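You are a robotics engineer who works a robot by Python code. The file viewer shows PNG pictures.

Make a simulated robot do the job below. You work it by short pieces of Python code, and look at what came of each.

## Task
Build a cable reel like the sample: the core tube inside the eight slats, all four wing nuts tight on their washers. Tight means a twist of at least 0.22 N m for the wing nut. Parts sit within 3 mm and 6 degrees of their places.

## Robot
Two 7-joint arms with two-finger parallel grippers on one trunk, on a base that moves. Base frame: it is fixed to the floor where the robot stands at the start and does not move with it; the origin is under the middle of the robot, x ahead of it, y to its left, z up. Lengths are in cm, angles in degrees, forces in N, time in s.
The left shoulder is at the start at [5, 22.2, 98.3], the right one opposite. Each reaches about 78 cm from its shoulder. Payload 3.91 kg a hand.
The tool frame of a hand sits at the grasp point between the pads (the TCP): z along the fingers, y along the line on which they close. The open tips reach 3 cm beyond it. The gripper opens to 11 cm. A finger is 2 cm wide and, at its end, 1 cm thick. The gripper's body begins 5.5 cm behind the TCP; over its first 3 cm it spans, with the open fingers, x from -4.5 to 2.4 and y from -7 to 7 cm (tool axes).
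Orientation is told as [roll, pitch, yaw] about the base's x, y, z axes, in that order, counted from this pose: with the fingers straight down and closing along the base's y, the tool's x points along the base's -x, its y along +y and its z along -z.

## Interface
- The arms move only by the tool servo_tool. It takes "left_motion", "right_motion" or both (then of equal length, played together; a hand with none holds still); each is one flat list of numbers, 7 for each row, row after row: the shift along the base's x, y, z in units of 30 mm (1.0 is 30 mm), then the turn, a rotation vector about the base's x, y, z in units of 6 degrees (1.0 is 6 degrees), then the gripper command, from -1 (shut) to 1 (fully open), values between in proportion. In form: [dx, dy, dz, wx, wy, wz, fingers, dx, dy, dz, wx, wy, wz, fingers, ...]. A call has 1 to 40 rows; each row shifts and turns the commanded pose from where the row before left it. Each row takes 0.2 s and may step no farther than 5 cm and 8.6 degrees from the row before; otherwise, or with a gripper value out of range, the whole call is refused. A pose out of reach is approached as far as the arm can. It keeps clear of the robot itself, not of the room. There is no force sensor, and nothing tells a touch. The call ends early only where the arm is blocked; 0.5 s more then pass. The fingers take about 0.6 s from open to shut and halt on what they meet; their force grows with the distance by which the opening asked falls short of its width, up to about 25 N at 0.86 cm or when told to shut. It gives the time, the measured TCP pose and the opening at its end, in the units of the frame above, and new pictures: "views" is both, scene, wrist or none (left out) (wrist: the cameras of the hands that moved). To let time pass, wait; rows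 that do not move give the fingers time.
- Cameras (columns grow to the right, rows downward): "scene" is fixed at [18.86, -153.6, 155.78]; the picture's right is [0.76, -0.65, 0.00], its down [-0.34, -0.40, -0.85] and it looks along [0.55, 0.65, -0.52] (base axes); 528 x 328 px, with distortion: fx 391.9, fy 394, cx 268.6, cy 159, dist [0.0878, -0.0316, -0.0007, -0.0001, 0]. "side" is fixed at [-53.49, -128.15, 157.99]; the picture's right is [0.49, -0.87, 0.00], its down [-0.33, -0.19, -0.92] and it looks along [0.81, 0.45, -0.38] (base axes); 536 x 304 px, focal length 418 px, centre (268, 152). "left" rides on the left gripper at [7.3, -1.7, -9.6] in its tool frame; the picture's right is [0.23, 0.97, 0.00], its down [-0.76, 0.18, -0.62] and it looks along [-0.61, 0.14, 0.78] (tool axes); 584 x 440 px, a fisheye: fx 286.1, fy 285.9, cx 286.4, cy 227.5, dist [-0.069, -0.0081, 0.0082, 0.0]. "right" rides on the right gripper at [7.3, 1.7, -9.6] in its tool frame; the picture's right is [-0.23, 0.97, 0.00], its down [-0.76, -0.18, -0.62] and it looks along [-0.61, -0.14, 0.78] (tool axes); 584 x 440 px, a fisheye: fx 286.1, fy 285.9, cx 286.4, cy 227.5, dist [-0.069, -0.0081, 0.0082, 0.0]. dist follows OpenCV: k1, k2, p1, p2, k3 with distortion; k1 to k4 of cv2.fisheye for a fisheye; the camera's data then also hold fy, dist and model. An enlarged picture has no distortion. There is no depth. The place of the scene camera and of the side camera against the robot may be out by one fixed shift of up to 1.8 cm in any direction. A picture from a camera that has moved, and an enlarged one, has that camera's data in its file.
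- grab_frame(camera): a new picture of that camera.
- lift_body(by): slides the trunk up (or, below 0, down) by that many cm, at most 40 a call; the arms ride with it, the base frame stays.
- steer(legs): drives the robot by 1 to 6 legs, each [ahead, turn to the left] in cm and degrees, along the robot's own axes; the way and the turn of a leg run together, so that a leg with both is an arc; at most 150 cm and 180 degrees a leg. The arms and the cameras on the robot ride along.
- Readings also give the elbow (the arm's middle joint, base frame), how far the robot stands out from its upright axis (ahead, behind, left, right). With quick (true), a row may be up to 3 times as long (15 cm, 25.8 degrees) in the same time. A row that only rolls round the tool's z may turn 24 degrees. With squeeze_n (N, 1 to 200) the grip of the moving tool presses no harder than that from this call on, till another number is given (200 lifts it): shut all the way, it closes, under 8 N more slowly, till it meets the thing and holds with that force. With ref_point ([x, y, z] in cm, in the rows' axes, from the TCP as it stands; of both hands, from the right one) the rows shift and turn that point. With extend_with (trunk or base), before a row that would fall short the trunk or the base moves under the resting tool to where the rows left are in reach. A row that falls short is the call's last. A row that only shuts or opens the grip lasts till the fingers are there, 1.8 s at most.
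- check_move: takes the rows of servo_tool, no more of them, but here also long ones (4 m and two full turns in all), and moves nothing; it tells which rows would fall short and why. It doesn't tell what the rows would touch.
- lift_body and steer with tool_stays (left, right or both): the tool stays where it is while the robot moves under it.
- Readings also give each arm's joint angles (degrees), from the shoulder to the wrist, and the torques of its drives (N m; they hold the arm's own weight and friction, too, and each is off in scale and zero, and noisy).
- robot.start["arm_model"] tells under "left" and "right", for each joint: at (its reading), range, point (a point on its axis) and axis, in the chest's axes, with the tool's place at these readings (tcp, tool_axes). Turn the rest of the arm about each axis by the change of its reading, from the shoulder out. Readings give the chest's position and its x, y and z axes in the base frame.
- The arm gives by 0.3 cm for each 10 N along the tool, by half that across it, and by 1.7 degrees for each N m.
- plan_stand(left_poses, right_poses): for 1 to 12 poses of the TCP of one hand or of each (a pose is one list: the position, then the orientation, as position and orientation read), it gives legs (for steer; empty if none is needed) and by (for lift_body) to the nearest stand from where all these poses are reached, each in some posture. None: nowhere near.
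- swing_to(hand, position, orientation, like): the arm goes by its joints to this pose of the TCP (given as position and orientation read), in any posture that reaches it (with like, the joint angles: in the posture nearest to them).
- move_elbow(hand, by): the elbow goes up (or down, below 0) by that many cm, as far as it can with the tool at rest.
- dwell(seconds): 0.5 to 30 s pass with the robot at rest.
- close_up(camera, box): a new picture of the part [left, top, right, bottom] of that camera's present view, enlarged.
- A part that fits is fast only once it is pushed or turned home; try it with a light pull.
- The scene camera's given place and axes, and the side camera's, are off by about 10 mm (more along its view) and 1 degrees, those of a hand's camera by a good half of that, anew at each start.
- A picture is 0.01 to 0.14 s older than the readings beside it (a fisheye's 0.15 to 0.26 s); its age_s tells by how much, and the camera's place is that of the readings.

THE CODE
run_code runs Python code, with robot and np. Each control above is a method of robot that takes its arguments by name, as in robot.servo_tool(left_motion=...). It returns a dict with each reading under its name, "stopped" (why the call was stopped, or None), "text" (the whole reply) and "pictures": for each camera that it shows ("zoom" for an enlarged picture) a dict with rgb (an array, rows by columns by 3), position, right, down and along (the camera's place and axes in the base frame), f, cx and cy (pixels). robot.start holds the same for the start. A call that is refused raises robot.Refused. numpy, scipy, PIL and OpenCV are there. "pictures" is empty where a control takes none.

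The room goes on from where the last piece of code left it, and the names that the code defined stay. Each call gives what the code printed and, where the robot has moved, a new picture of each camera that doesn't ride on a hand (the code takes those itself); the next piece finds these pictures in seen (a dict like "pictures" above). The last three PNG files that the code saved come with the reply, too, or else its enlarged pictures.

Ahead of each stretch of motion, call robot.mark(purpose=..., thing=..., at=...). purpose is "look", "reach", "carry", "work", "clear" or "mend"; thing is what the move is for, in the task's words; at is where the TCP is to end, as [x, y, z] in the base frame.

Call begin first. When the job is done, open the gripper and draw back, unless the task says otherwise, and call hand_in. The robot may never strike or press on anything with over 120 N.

Request:
begin()

```text
The code runs in /workdir/runs/start0.
clock: 0.0
left_position: [27.74, -3.13, 114.27]
left_orientation: [0.0, 0.0, 0.0]
left_width: 10.98
left_joint angles: [134.7, 4.0, -72.6, 75.6, -47.2, 115.2, -91.2]
left_joint torques: [6.48, 2.51, 5.41, -1.71, 0.11, 0.0, 0.04]
left_elbow: [25.67, 22.32, 119.77]
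right_position: [28.22, -36.88, 113.3]
right_orientation: [0.0, 0.0, 0.1]
right_width: 11.01
right_joint angles: [8.6, 131.6, 24.7, 91.6, -42.4, 115.2, -160.8]
right_joint torques: [4.11, 7.45, 4.13, -3.45, 0.01, 0.06, -0.01]
right_elbow: [3.71, -43.82, 118.92]
trunk travel left (down, up): [-22.5, 25.7]
robot x, y, heading: [0.26, -0.19, -0.0]
stands out: [33.2, 29.3, 29.3, 51.0]
chest position: [-0.07, 0.03, 98.22]
chest axes: [[1.0, 0.0, 0.0], [0.0, 1.0, 0.0], [0.0, 0.0, 1.0]]
at 0 s; pictures: scene, side
```

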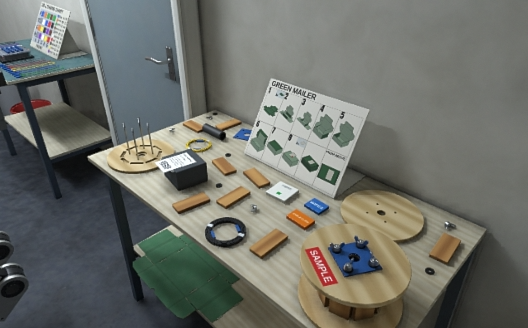

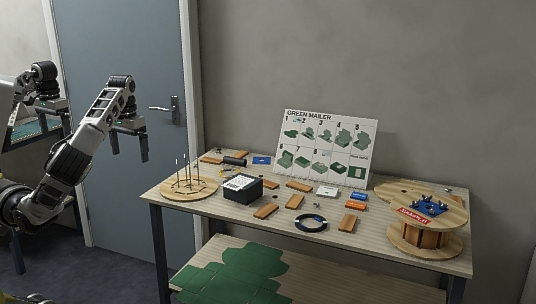

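```python
from PIL import Image
import os
print(robot.start.keys())
print({k:(v if k!='rgb' else v.shape) for k,v in robot.start['pictures']['scene'].items()})
print(robot.start['arm_model'])
def save(p,name):
    Image.fromarray(p['rgb']).save(name)
z1=robot.close_up(camera='scene',box=[90,95,270,205]); save(z1['pictures']['zoom'],'a.png')
print({k:(v if k!='rgb' else v.shape) for k,v in z1['pictures']['zoom'].items()})
z2=robot.close_up(camera='scene',box=[160,150,340,270]); save(z2['pictures']['zoom'],'b.png')
z3=robot.close_up(camera='scene',box=[285,180,495,328]); save(z3['pictures']['zoom'],'c.png')
```

```text
dict_keys(['stopped', 'text', 'clock', 'left_position', 'left_orientation', 'left_width', 'left_joint angles', 'left_joint torques', 'left_elbow', 'right_position', 'right_orientation', 'right_width', 'right_joint angles', 'right_joint torques', 'right_elbow', 'trunk travel left (down, up)', 'robot x, y, heading', 'stands out', 'chest position', 'chest axes', 'pictures', 'arm_model'])
{'position': array([  18.86, -153.6 ,  155.78]), 'right': array([ 0.7632, -0.6462,  0.    ]), 'down': array([-0.3377, -0.3989, -0.8525]), 'along': array([ 0.5509,  0.6506, -0.5227]), 'f': 391.9, 'cx': 268.6, 'cy': 159.0, 'fy': 394.0, 'dist': array([ 0.0878, -0.0316, -0.0007, -0.0001,  0.    ]), 'model': 'radial', 'age_s': 0.018, 'rgb': (328, 528, 3)}
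{'left': {'at': [134.72, 3.96, -72.64, 75.56, -47.16, 115.16, -91.17], 'range': [[-66.0, 170.0], [-23.0, 147.0], [-147.0, 147.0], [2.0, 144.0], [-164.0, 164.0], [-115.0, 115.0], [-172.0, 172.0]], 'point': [[5.0, 15.78, 0.0], [5.0, 22.22, 0.0], [11.33, 22.84, 6.27], [25.77, 22.37, 21.41], [27.4, 14.64, 26.56], [27.77, -3.08, 34.88], [27.77, -3.08, 29.38]], 'axis': [[0.0, -1.0, 0.0], [-0.7036, 0.0, 0.7106], [-0.7089, -0.069, -0.7019], [0.6862, -0.2976, -0.6638], [-0.0189, 0.9049, -0.4252], [0.9998, 0.0208, -0.0002], [0.0002, 0.0001, 1.0]], 'slides': [False, False, False, False, False, False, False], 'tcp': [27.77, -3.08, 15.88], 'tool_axes': [[-1.0, -0.0003, 0.0002], [-0.0003, 1.0, -0.0001], [-0.0002, -0.0001, -1.0]]}, 'right': {'at': [8.56, 131.56, 24.67, 91.63, -42.38, 115.16, -160.82], 'range': [[-66.0, 170.0], [-23.0, 147.0], [-147.0, 147.0], [2.0, 144.0], [-164.0, 164.0], [-115.0, 115.0], [-172.0, 172.0]], 'point': [[5.0, -15.78, 0.0], [5.0, -22.22, 0.0], [4.12, -28.9, 5.86], [3.76, -43.94, 20.41], [11.49, -42.67, 25.67], [28.23, -36.83, 34.0], [28.23, -36.83, 28.5]], 'axis': [[0.0, -1.0, 0.0], [-0.9889, 0.0, -0.1489], [-0.0988, -0.7482, 0.656], [-0.514, 0.6029, 0.6102], [0.8545, 0.2981, 0.4254], [-0.3295, 0.9442, 0.0002], [0.0001, 0.0003, -1.0]], 'slides': [False, False, False, False, False, False, False], 'tcp': [28.23, -36.83, 15.0], 'tool_axes': [[-1.0, -0.001, -0.0001], [-0.001, 1.0, 0.0003], [0.0001, 0.0003, -1.0]]}}
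{'position': array([  18.86, -153.6 ,  155.78]), 'right': array([ 0.7632, -0.6462,  0.    ]), 'down': array([-0.3377, -0.3989, -0.8525]), 'along': array([ 0.5509,  0.6506, -0.5227]), 'f': 1168.4, 'cx': 523.7, 'cy': 190.6, 'age_s': 0.018, 'rgb': (328, 528, 3)}
at 0 s; pictures: a.png, b.png, c.png
```

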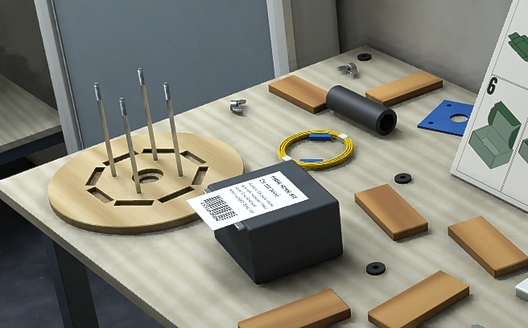

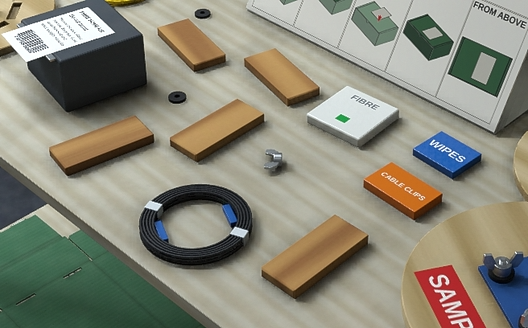

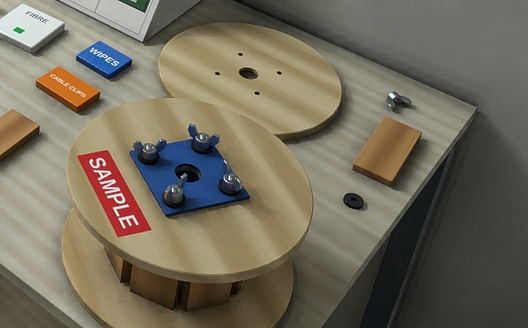

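```python
def cu(cam,box,name=None,sc=2):
    p=robot.close_up(camera=cam,box=box)['pictures']['zoom']
    if name:
        im=Image.fromarray(p['rgb']); im=im.resize((int(im.width*sc),int(im.height*sc)),Image.LANCZOS); im.save(name)
    return p
A=cu('scene',[100,108,188,175],'a.png')
B=cu('side',[150,145,240,205],'b.png')
C=cu('side',[375,175,475,265],'c.png')
print(A['rgb'].shape,B['rgb'].shape,C['rgb'].shape)
```

```text
(328, 528, 3) (304, 536, 3) (304, 536, 3)
at 0 s; pictures: a.png, b.png, c.png
```

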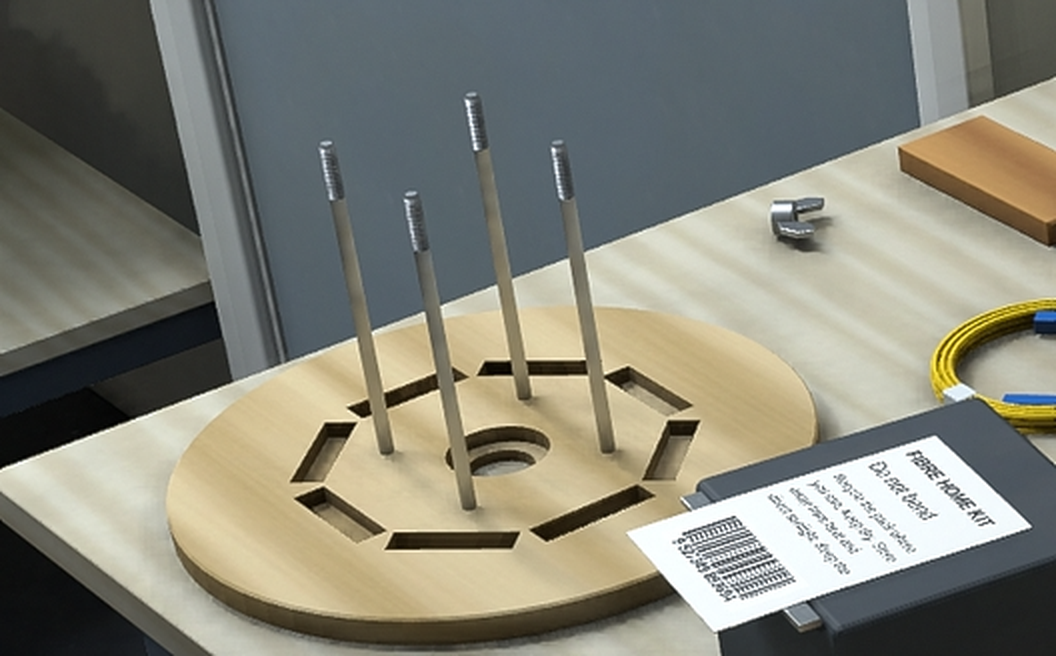

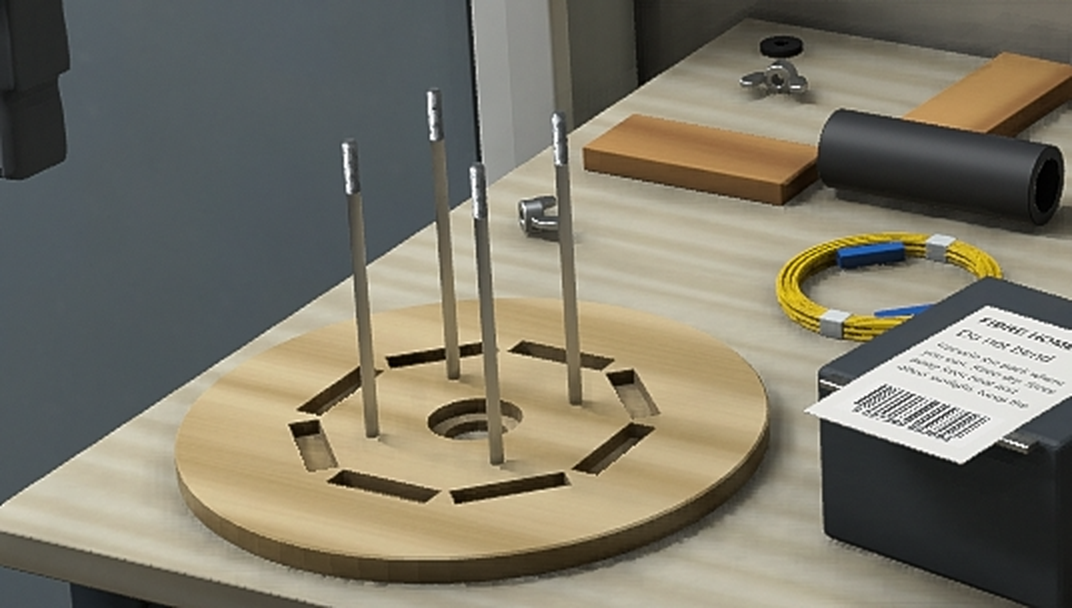

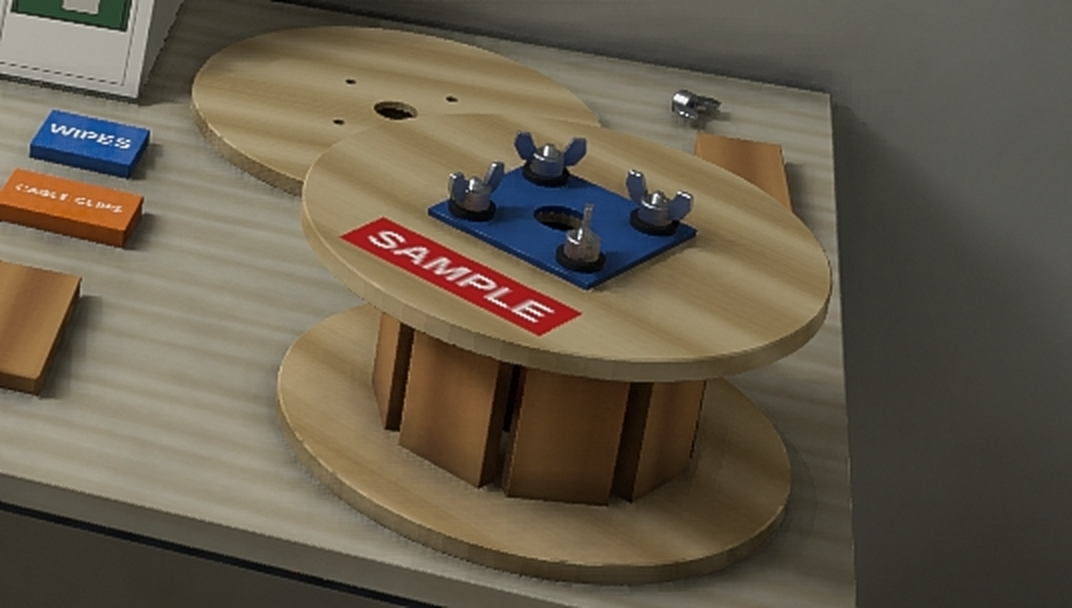

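```python
D=cu('scene',[160,103,260,160],'a.png')
E=cu('side',[195,140,285,190],'b.png')
F=cu('scene',[335,180,430,245],'c.png')
```

```text
at 0 s; pictures: a.png, b.png, c.png
```

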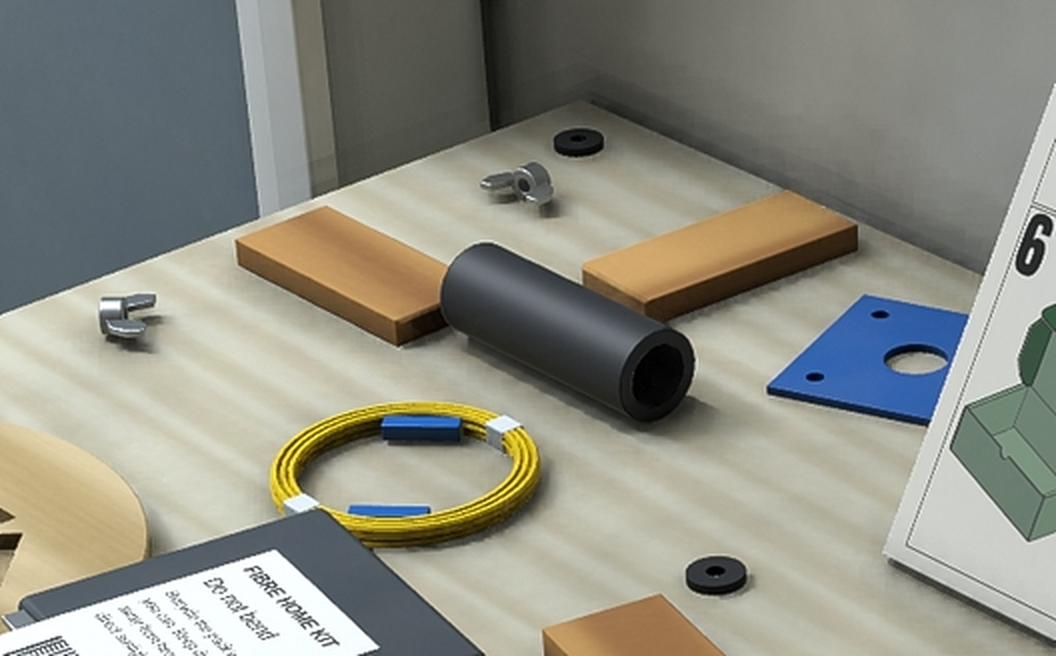

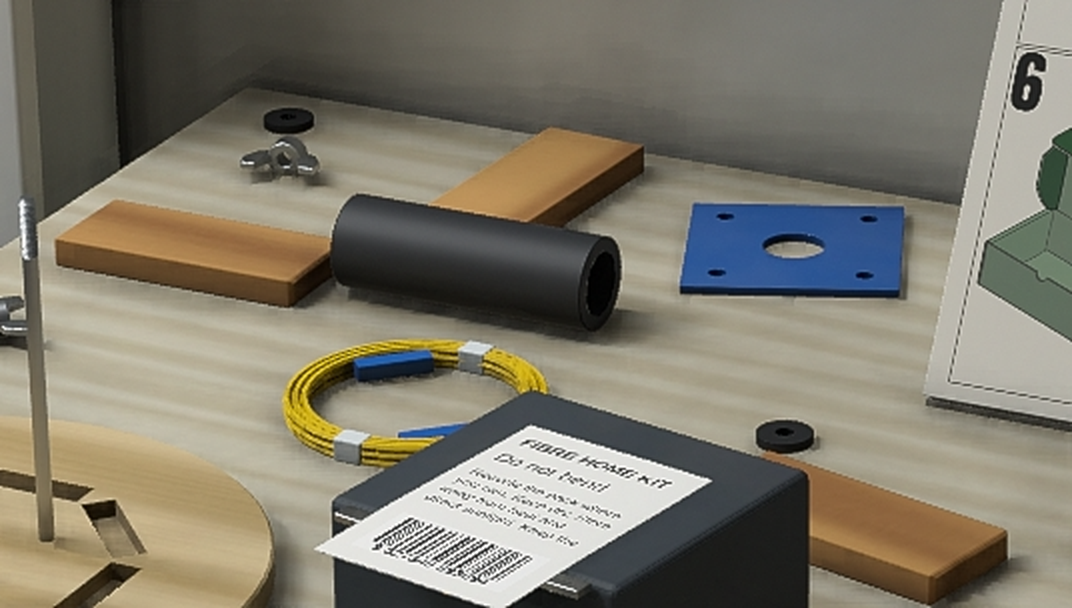

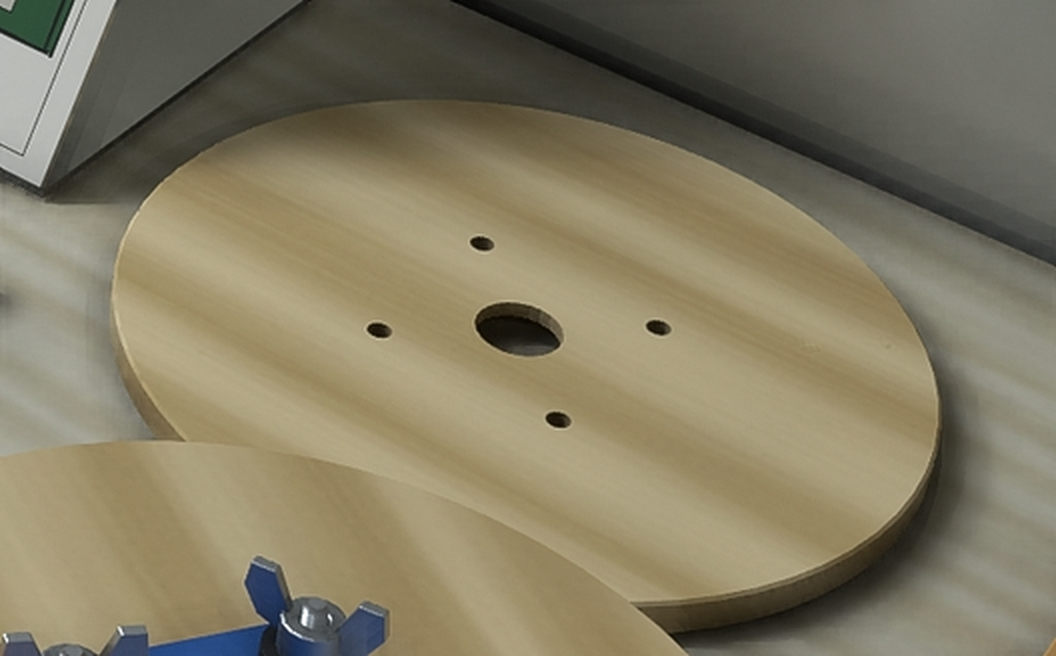

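```python
G=cu('scene',[405,210,495,285],'a.png')
H=cu('scene',[295,220,415,328],'b.png')
I=cu('side',[245,170,375,245],'c.png')
```

```text
at 0 s; pictures: a.png, b.png, c.png
```

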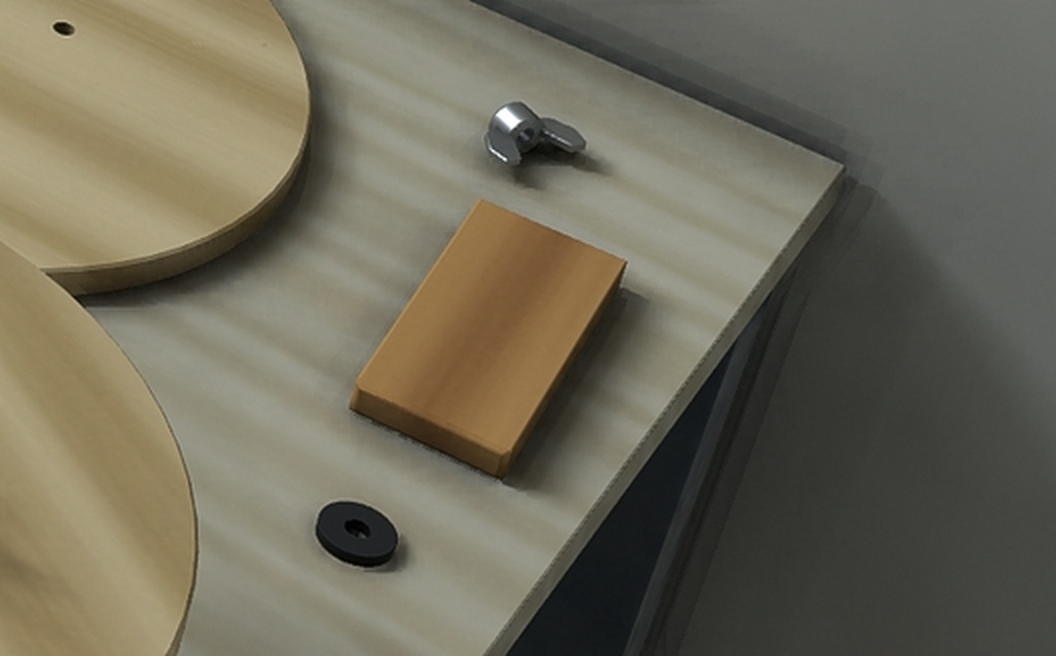

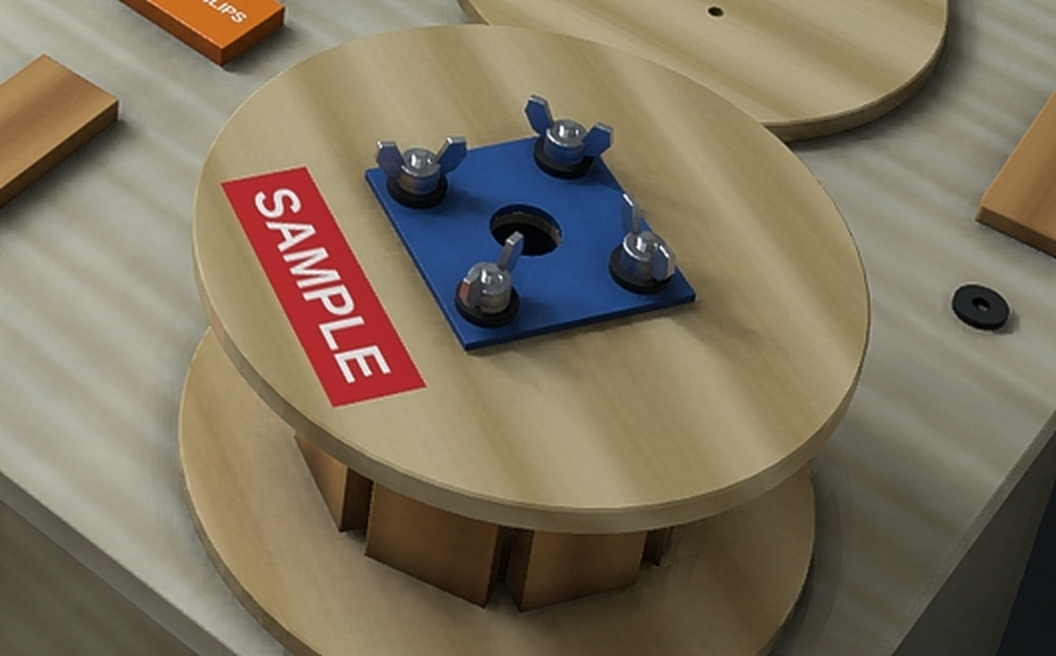

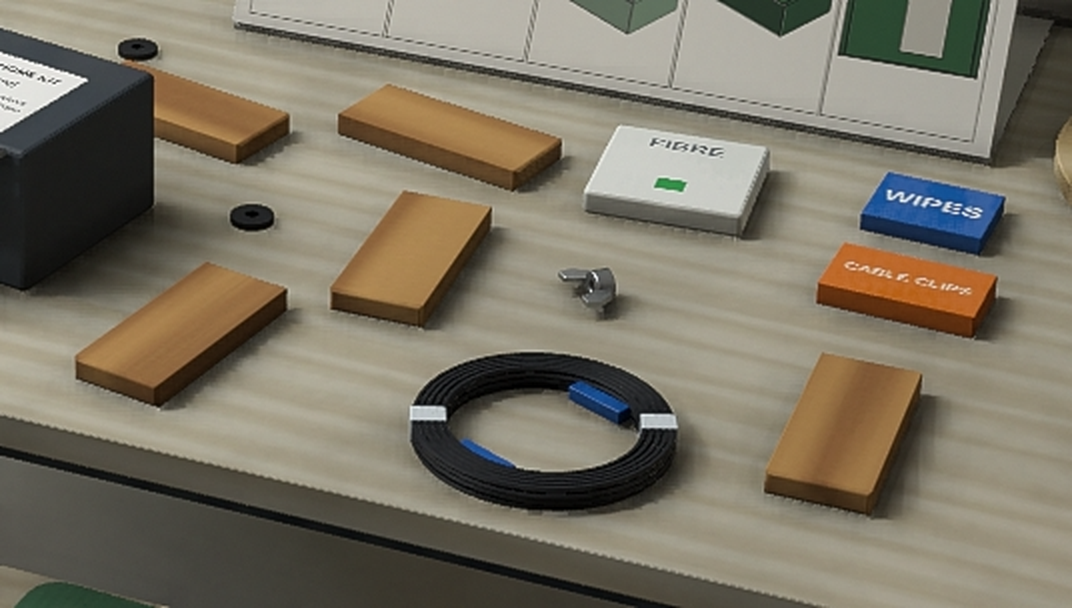

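```python
import cv2
from scipy.spatial.transform import Rotation as Rot
from scipy.optimize import least_squares
np.set_printoptions(precision=2,suppress=True,linewidth=160)
def camR(p): return np.array([p['right'],p['down'],p['along']],float)
def norm_xy(p,u,v):
    fx=p['f']; fy=p.get('fy',fx)
    if p.get('model')=='radial':
        K=np.array([[fx,0,p['cx']],[0,fy,p['cy']],[0,0,1]])
        return cv2.undistortPoints(np.array([[[u,v]]],float),K,np.array(p['dist'],float))[0,0]
    if p.get('model') and 'fish' in p['model']:
        K=np.array([[fx,0,p['cx']],[0,fy,p['cy']],[0,0,1]])
        return cv2.fisheye.undistortPoints(np.array([[[u,v]]],float),K,np.array(p['dist'],float)[:4])[0,0]
    return np.array([(u-p['cx'])/fx,(v-p['cy'])/fy])
def ray(p,u,v,sc=1):
    u=(u+0.5)/sc-0.5; v=(v+0.5)/sc-0.5
    x,y=norm_xy(p,u,v)
    d=camR(p).T@np.array([x,y,1.]); return np.array(p['position'],float),d/np.linalg.norm(d)
def onz(p,u,v,z,sc=1):
    o,d=ray(p,u,v,sc); return o+d*(z-o[2])/d[2]
def tri(rays):
    M=np.zeros((3,3)); b=np.zeros(3)
    for o,d in rays:
        P=np.eye(3)-np.outer(d,d); M+=P; b+=P@o
    x=np.linalg.solve(M,b)
    return x,[round(float(np.linalg.norm(np.cross(x-o,d))),2) for o,d in rays]
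pairs={'rodA_top':((A,325,143),(B,349,142)),'rodB_top':((A,412,193),(B,477,166)),'rodC_top':((A,559,143),(B,559,115)),'rodD_top':((A,472,95),(B,433,91)),
'rodA_bot':((A,387,452),(B,373,435)),'rodB_bot':((A,468,507),(B,497,461)),'rodC_bot':((A,606,451),(B,575,402)),'rodD_bot':((A,523,397),(B,453,377)),
'wash1':((D,578,138),(E,288,117)),'wash2':((D,716,571),(E,785,432)),'plateh1':((D,879,314),(E,724,216)),'plateh2':((D,814,377),(E,716,272)),
'corner_fl':((D,580,100),(E,250,88)),'corner_fr':((G,843,163),(C,830,94)),'corner_nl':((A,0,478),(B,0,505)),
'tfl_c':((F,519,329),(C,395,110)),'tfl_h1':((F,482,243),(C,350,81)),'tfl_h2':((F,657,327),(C,451,99)),'tfl_h3':((F,378,330),(C,338,122)),
'samp_pl1':((H,366,171),(C,429,209)),'samp_pl2':((H,467,346),(C,589,284)),'samp_pl3':((H,694,293),(C,695,230)),
'slat_c1':((D,237,240),(E,56,240)),'slat_c2':((D,325,206),(E,114,200)),'slat_c3':((D,397,320),(E,289,283)),'slat_b3':((D,398,344),(E,289,305)),
'tubeend':((D,660,375),(E,600,284))}
for k,(a,b) in pairs.items():
    print(k,*tri([ray(*a,sc=2),ray(*b,sc=2)]))
```

```text
rodA_top [ 62.12 -21.24  91.71] [0.4, 0.4]
rodB_top [ 62.93 -26.98  91.61] [0.4, 0.4]
rodC_top [ 68.95 -26.24  91.39] [0.43, 0.43]
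rodD_top [ 68.22 -20.39  91.47] [0.4, 0.4]
rodA_bot [ 61.99 -21.22  78.63] [0.26, 0.26]
rodB_bot [ 62.63 -27.09  78.64] [0.24, 0.24]
rodC_bot [ 68.62 -26.31  78.44] [0.25, 0.25]
rodD_bot [ 67.97 -20.42  78.47] [0.29, 0.29]
wash1 [109.15  -7.7   76.46] [0.41, 0.41]
wash2 [ 91.91 -42.79  76.71] [0.3, 0.3]
plateh1 [109.32 -29.71  76.3 ] [0.37, 0.37]
plateh2 [103.88 -32.59  76.45] [0.34, 0.34]
corner_fl [111.93  -3.63  76.06] [0.42, 0.42]
corner_fr [ 130.67 -125.13   73.15] [0.02, 0.02]
corner_nl [ 50.11 -12.55  78.42] [0.03, 0.03]
tfl_c [ 109.42 -101.93   75.85] [0.04, 0.04]
tfl_h1 [112.14 -98.52  75.81] [0.07, 0.07]
tfl_h2 [ 112.98 -104.58   75.68] [0.06, 0.06]
tfl_h3 [105.74 -99.29  76.07] [0.07, 0.07]
samp_pl1 [  74.63 -109.78   88.48] [0.0, 0.0]
samp_pl2 [  70.96 -117.93   88.48] [0.14, 0.14]
samp_pl3 [  79.67 -121.46   87.98] [0.1, 0.1]
slat_c1 [91.3  -9.03 77.65] [0.36, 0.36]
slat_c2 [95.85 -8.48 77.6 ] [0.36, 0.36]
slat_c3 [ 92.61 -19.58  77.58] [0.4, 0.4]
slat_b3 [ 92.52 -19.61  76.6 ] [0.33, 0.33]
tubeend [ 97.62 -31.02  78.05] [0.36, 0.36]
at 0 s; pictures: none, as the robot has not moved
```

```python
import time
def gf(cam,name=None,sc=2):
    p=robot.grab_frame(camera=cam)['pictures'][cam]
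    if name:
        im=Image.fromarray(p['rgb']); im=im.resize((int(im.width*sc),int(im.height*sc)),Image.LANCZOS); im.save(name)
    return p
L0=gf('left','a.png'); R0=gf('right','b.png'); S0=gf('side','c.png')
print({k:v for k,v in L0.items() if k!='rgb'})
print({k:v for k,v in R0.items() if k!='rgb'})
print(robot.start['text'])
print([m for m in dir(robot) if not m.startswith('_')])
```

```text
{'position': array([ 20.45,  -4.68, 123.66]), 'right': array([-0.23,  0.97,  0.  ]), 'down': array([0.76, 0.18, 0.62]), 'along': array([ 0.61,  0.14, -0.78]), 'f': 286.1, 'cx': 286.4, 'cy': 227.5, 'fy': 285.9, 'dist': array([-0.07, -0.01,  0.01,  0.  ]), 'model': 'fisheye', 'age_s': 0.198}
{'position': array([ 21.09, -35.31, 122.92]), 'right': array([0.23, 0.97, 0.  ]), 'down': array([ 0.76, -0.18,  0.63]), 'along': array([ 0.61, -0.14, -0.78]), 'f': 286.1, 'cx': 286.4, 'cy': 227.5, 'fy': 285.9, 'dist': array([-0.07, -0.01,  0.01,  0.  ]), 'model': 'fisheye', 'age_s': 0.198}
clock: 0.0
left_position: [27.74, -3.13, 114.27]
left_orientation: [0.0, 0.0, 0.0]
left_width: 10.98
left_joint angles: [134.7, 4.0, -72.6, 75.6, -47.2, 115.2, -91.2]
left_joint torques: [6.48, 2.51, 5.41, -1.71, 0.11, 0.0, 0.04]
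left_elbow: [25.67, 22.32, 119.77]
right_position: [28.22, -36.88, 113.3]
right_orientation: [0.0, 0.0, 0.1]
right_width: 11.01
right_joint angles: [8.6, 131.6, 24.7, 91.6, -42.4, 115.2, -160.8]
right_joint torques: [4.11, 7.45, 4.13, -3.45, 0.01, 0.06, -0.01]
right_elbow: [3.71, -43.82, 118.92]
trunk travel left (down, up): [-22.5, 25.7]
robot x, y, heading: [0.26, -0.19, -0.0]
stands out: [33.2, 29.3, 29.3, 51.0]
chest position: [-0.07, 0.03, 98.22]
chest axes: [[1.0, 0.0, 0.0], [0.0, 1.0, 0.0], [0.0, 0.0, 1.0]]
['Refused', 'start']
at 0 s; pictures: a.png, b.png, c.png
```

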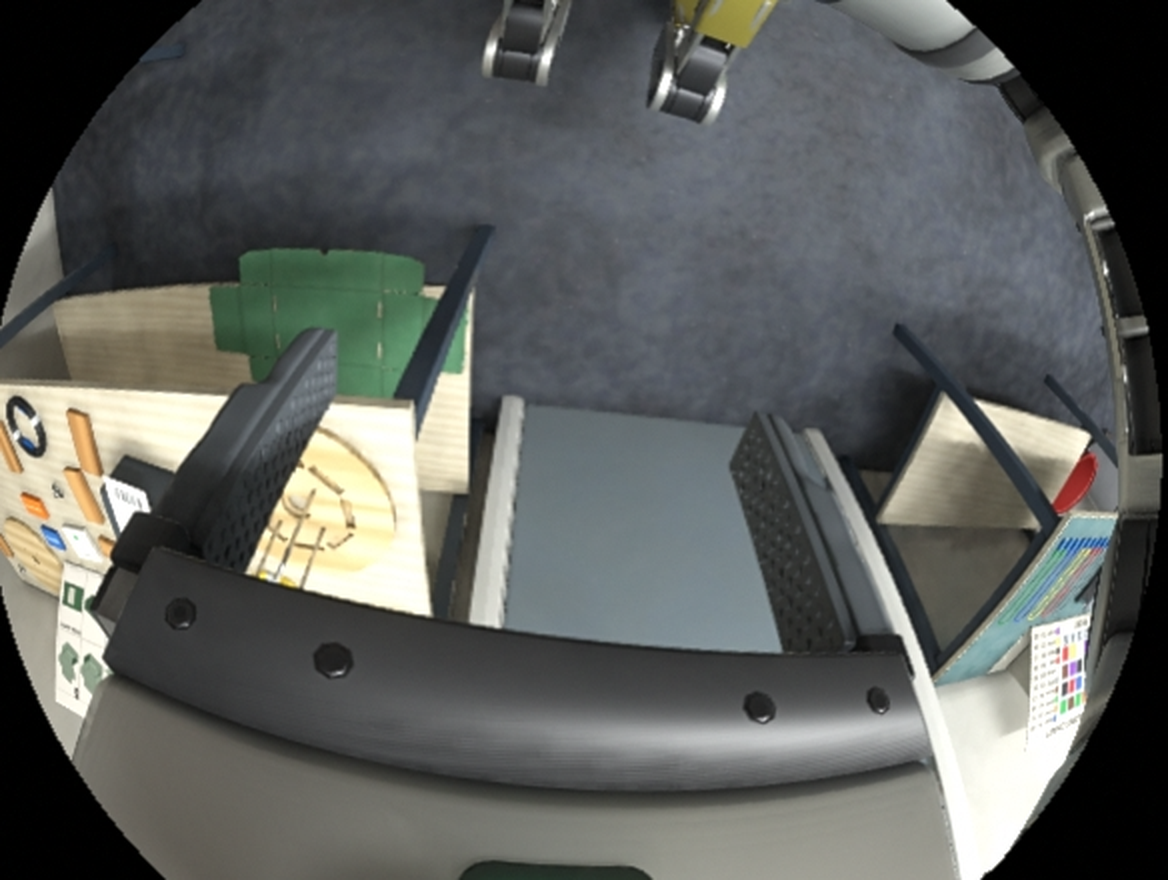

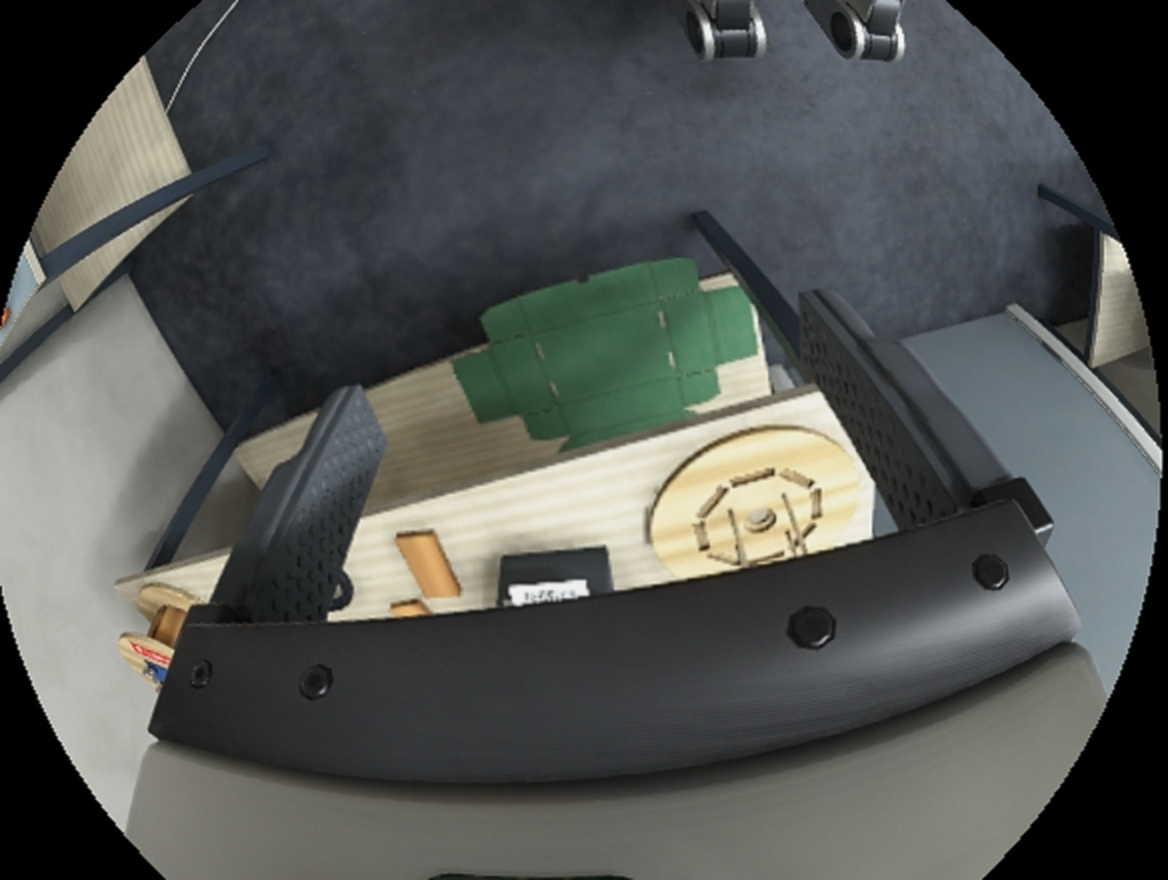

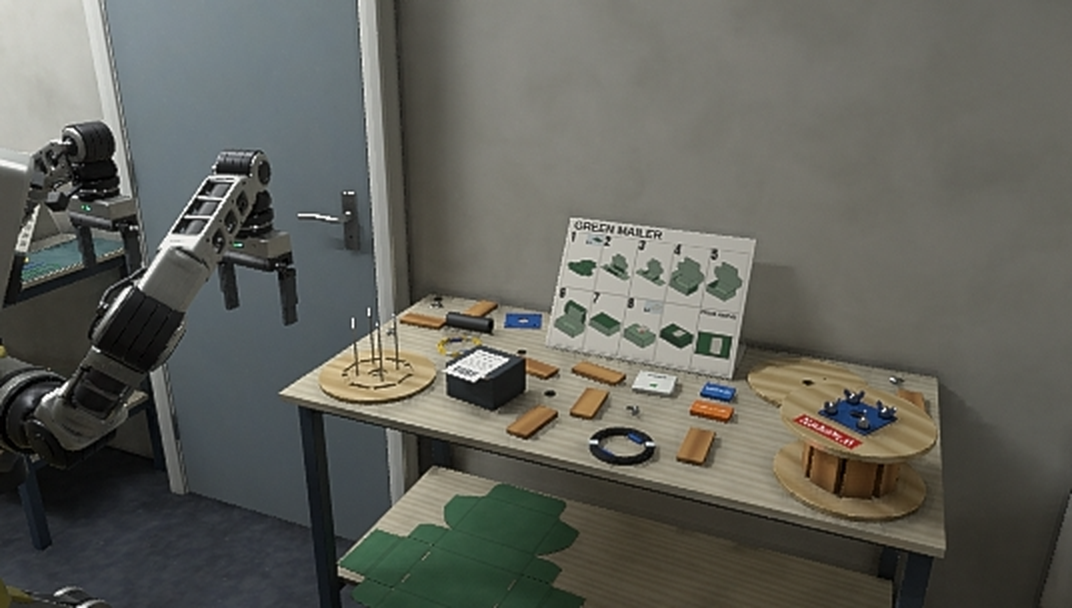

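```python
np.set_printoptions(precision=4,suppress=True,linewidth=160)
print({k:v for k,v in L0.items() if k!='rgb'})
L1=cu('left',[115,195,225,305],'a.png')
R1=cu('right',[315,190,445,290],'b.png')
L2=cu('left',[0,185,90,305],'c.png')
print({k:v for k,v in L1.items() if k!='rgb'})
print({k:v for k,v in R1.items() if k!='rgb'})
print({k:v for k,v in L2.items() if k!='rgb'})
```

```text
{'position': array([ 20.45,  -4.68, 123.66]), 'right': array([-0.2277,  0.9737,  0.002 ]), 'down': array([0.7625, 0.177 , 0.6224]), 'along': array([ 0.6056,  0.1432, -0.7828]), 'f': 286.1, 'cx': 286.4, 'cy': 227.5, 'fy': 285.9, 'dist': array([-0.069 , -0.0081,  0.0082,  0.    ]), 'model': 'fisheye', 'age_s': 0.198}
{'position': array([ 20.45,  -4.68, 123.66]), 'right': array([-0.2277,  0.9737,  0.002 ]), 'down': array([0.7625, 0.177 , 0.6224]), 'along': array([ 0.6056,  0.1432, -0.7828]), 'f': 1130.1, 'cx': 831.8, 'cy': 179.9, 'age_s': 0.198}
{'position': array([ 21.09, -35.31, 122.92]), 'right': array([0.228 , 0.9737, 0.0011]), 'down': array([ 0.7599, -0.1787,  0.6251]), 'along': array([ 0.6088, -0.1417, -0.7806]), 'f': 1056.1, 'cx': -106.1, 'cy': 236.0, 'age_s': 0.198}
{'position': array([ 20.45,  -4.68, 123.66]), 'right': array([-0.2277,  0.9737,  0.002 ]), 'down': array([0.7625, 0.177 , 0.6224]), 'along': array([ 0.6056,  0.1432, -0.7828]), 'f': 240.0, 'cx': 514.4, 'cy': 69.3, 'age_s': 0.198}
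at 0 s; pictures: a.png, b.png, c.png
```

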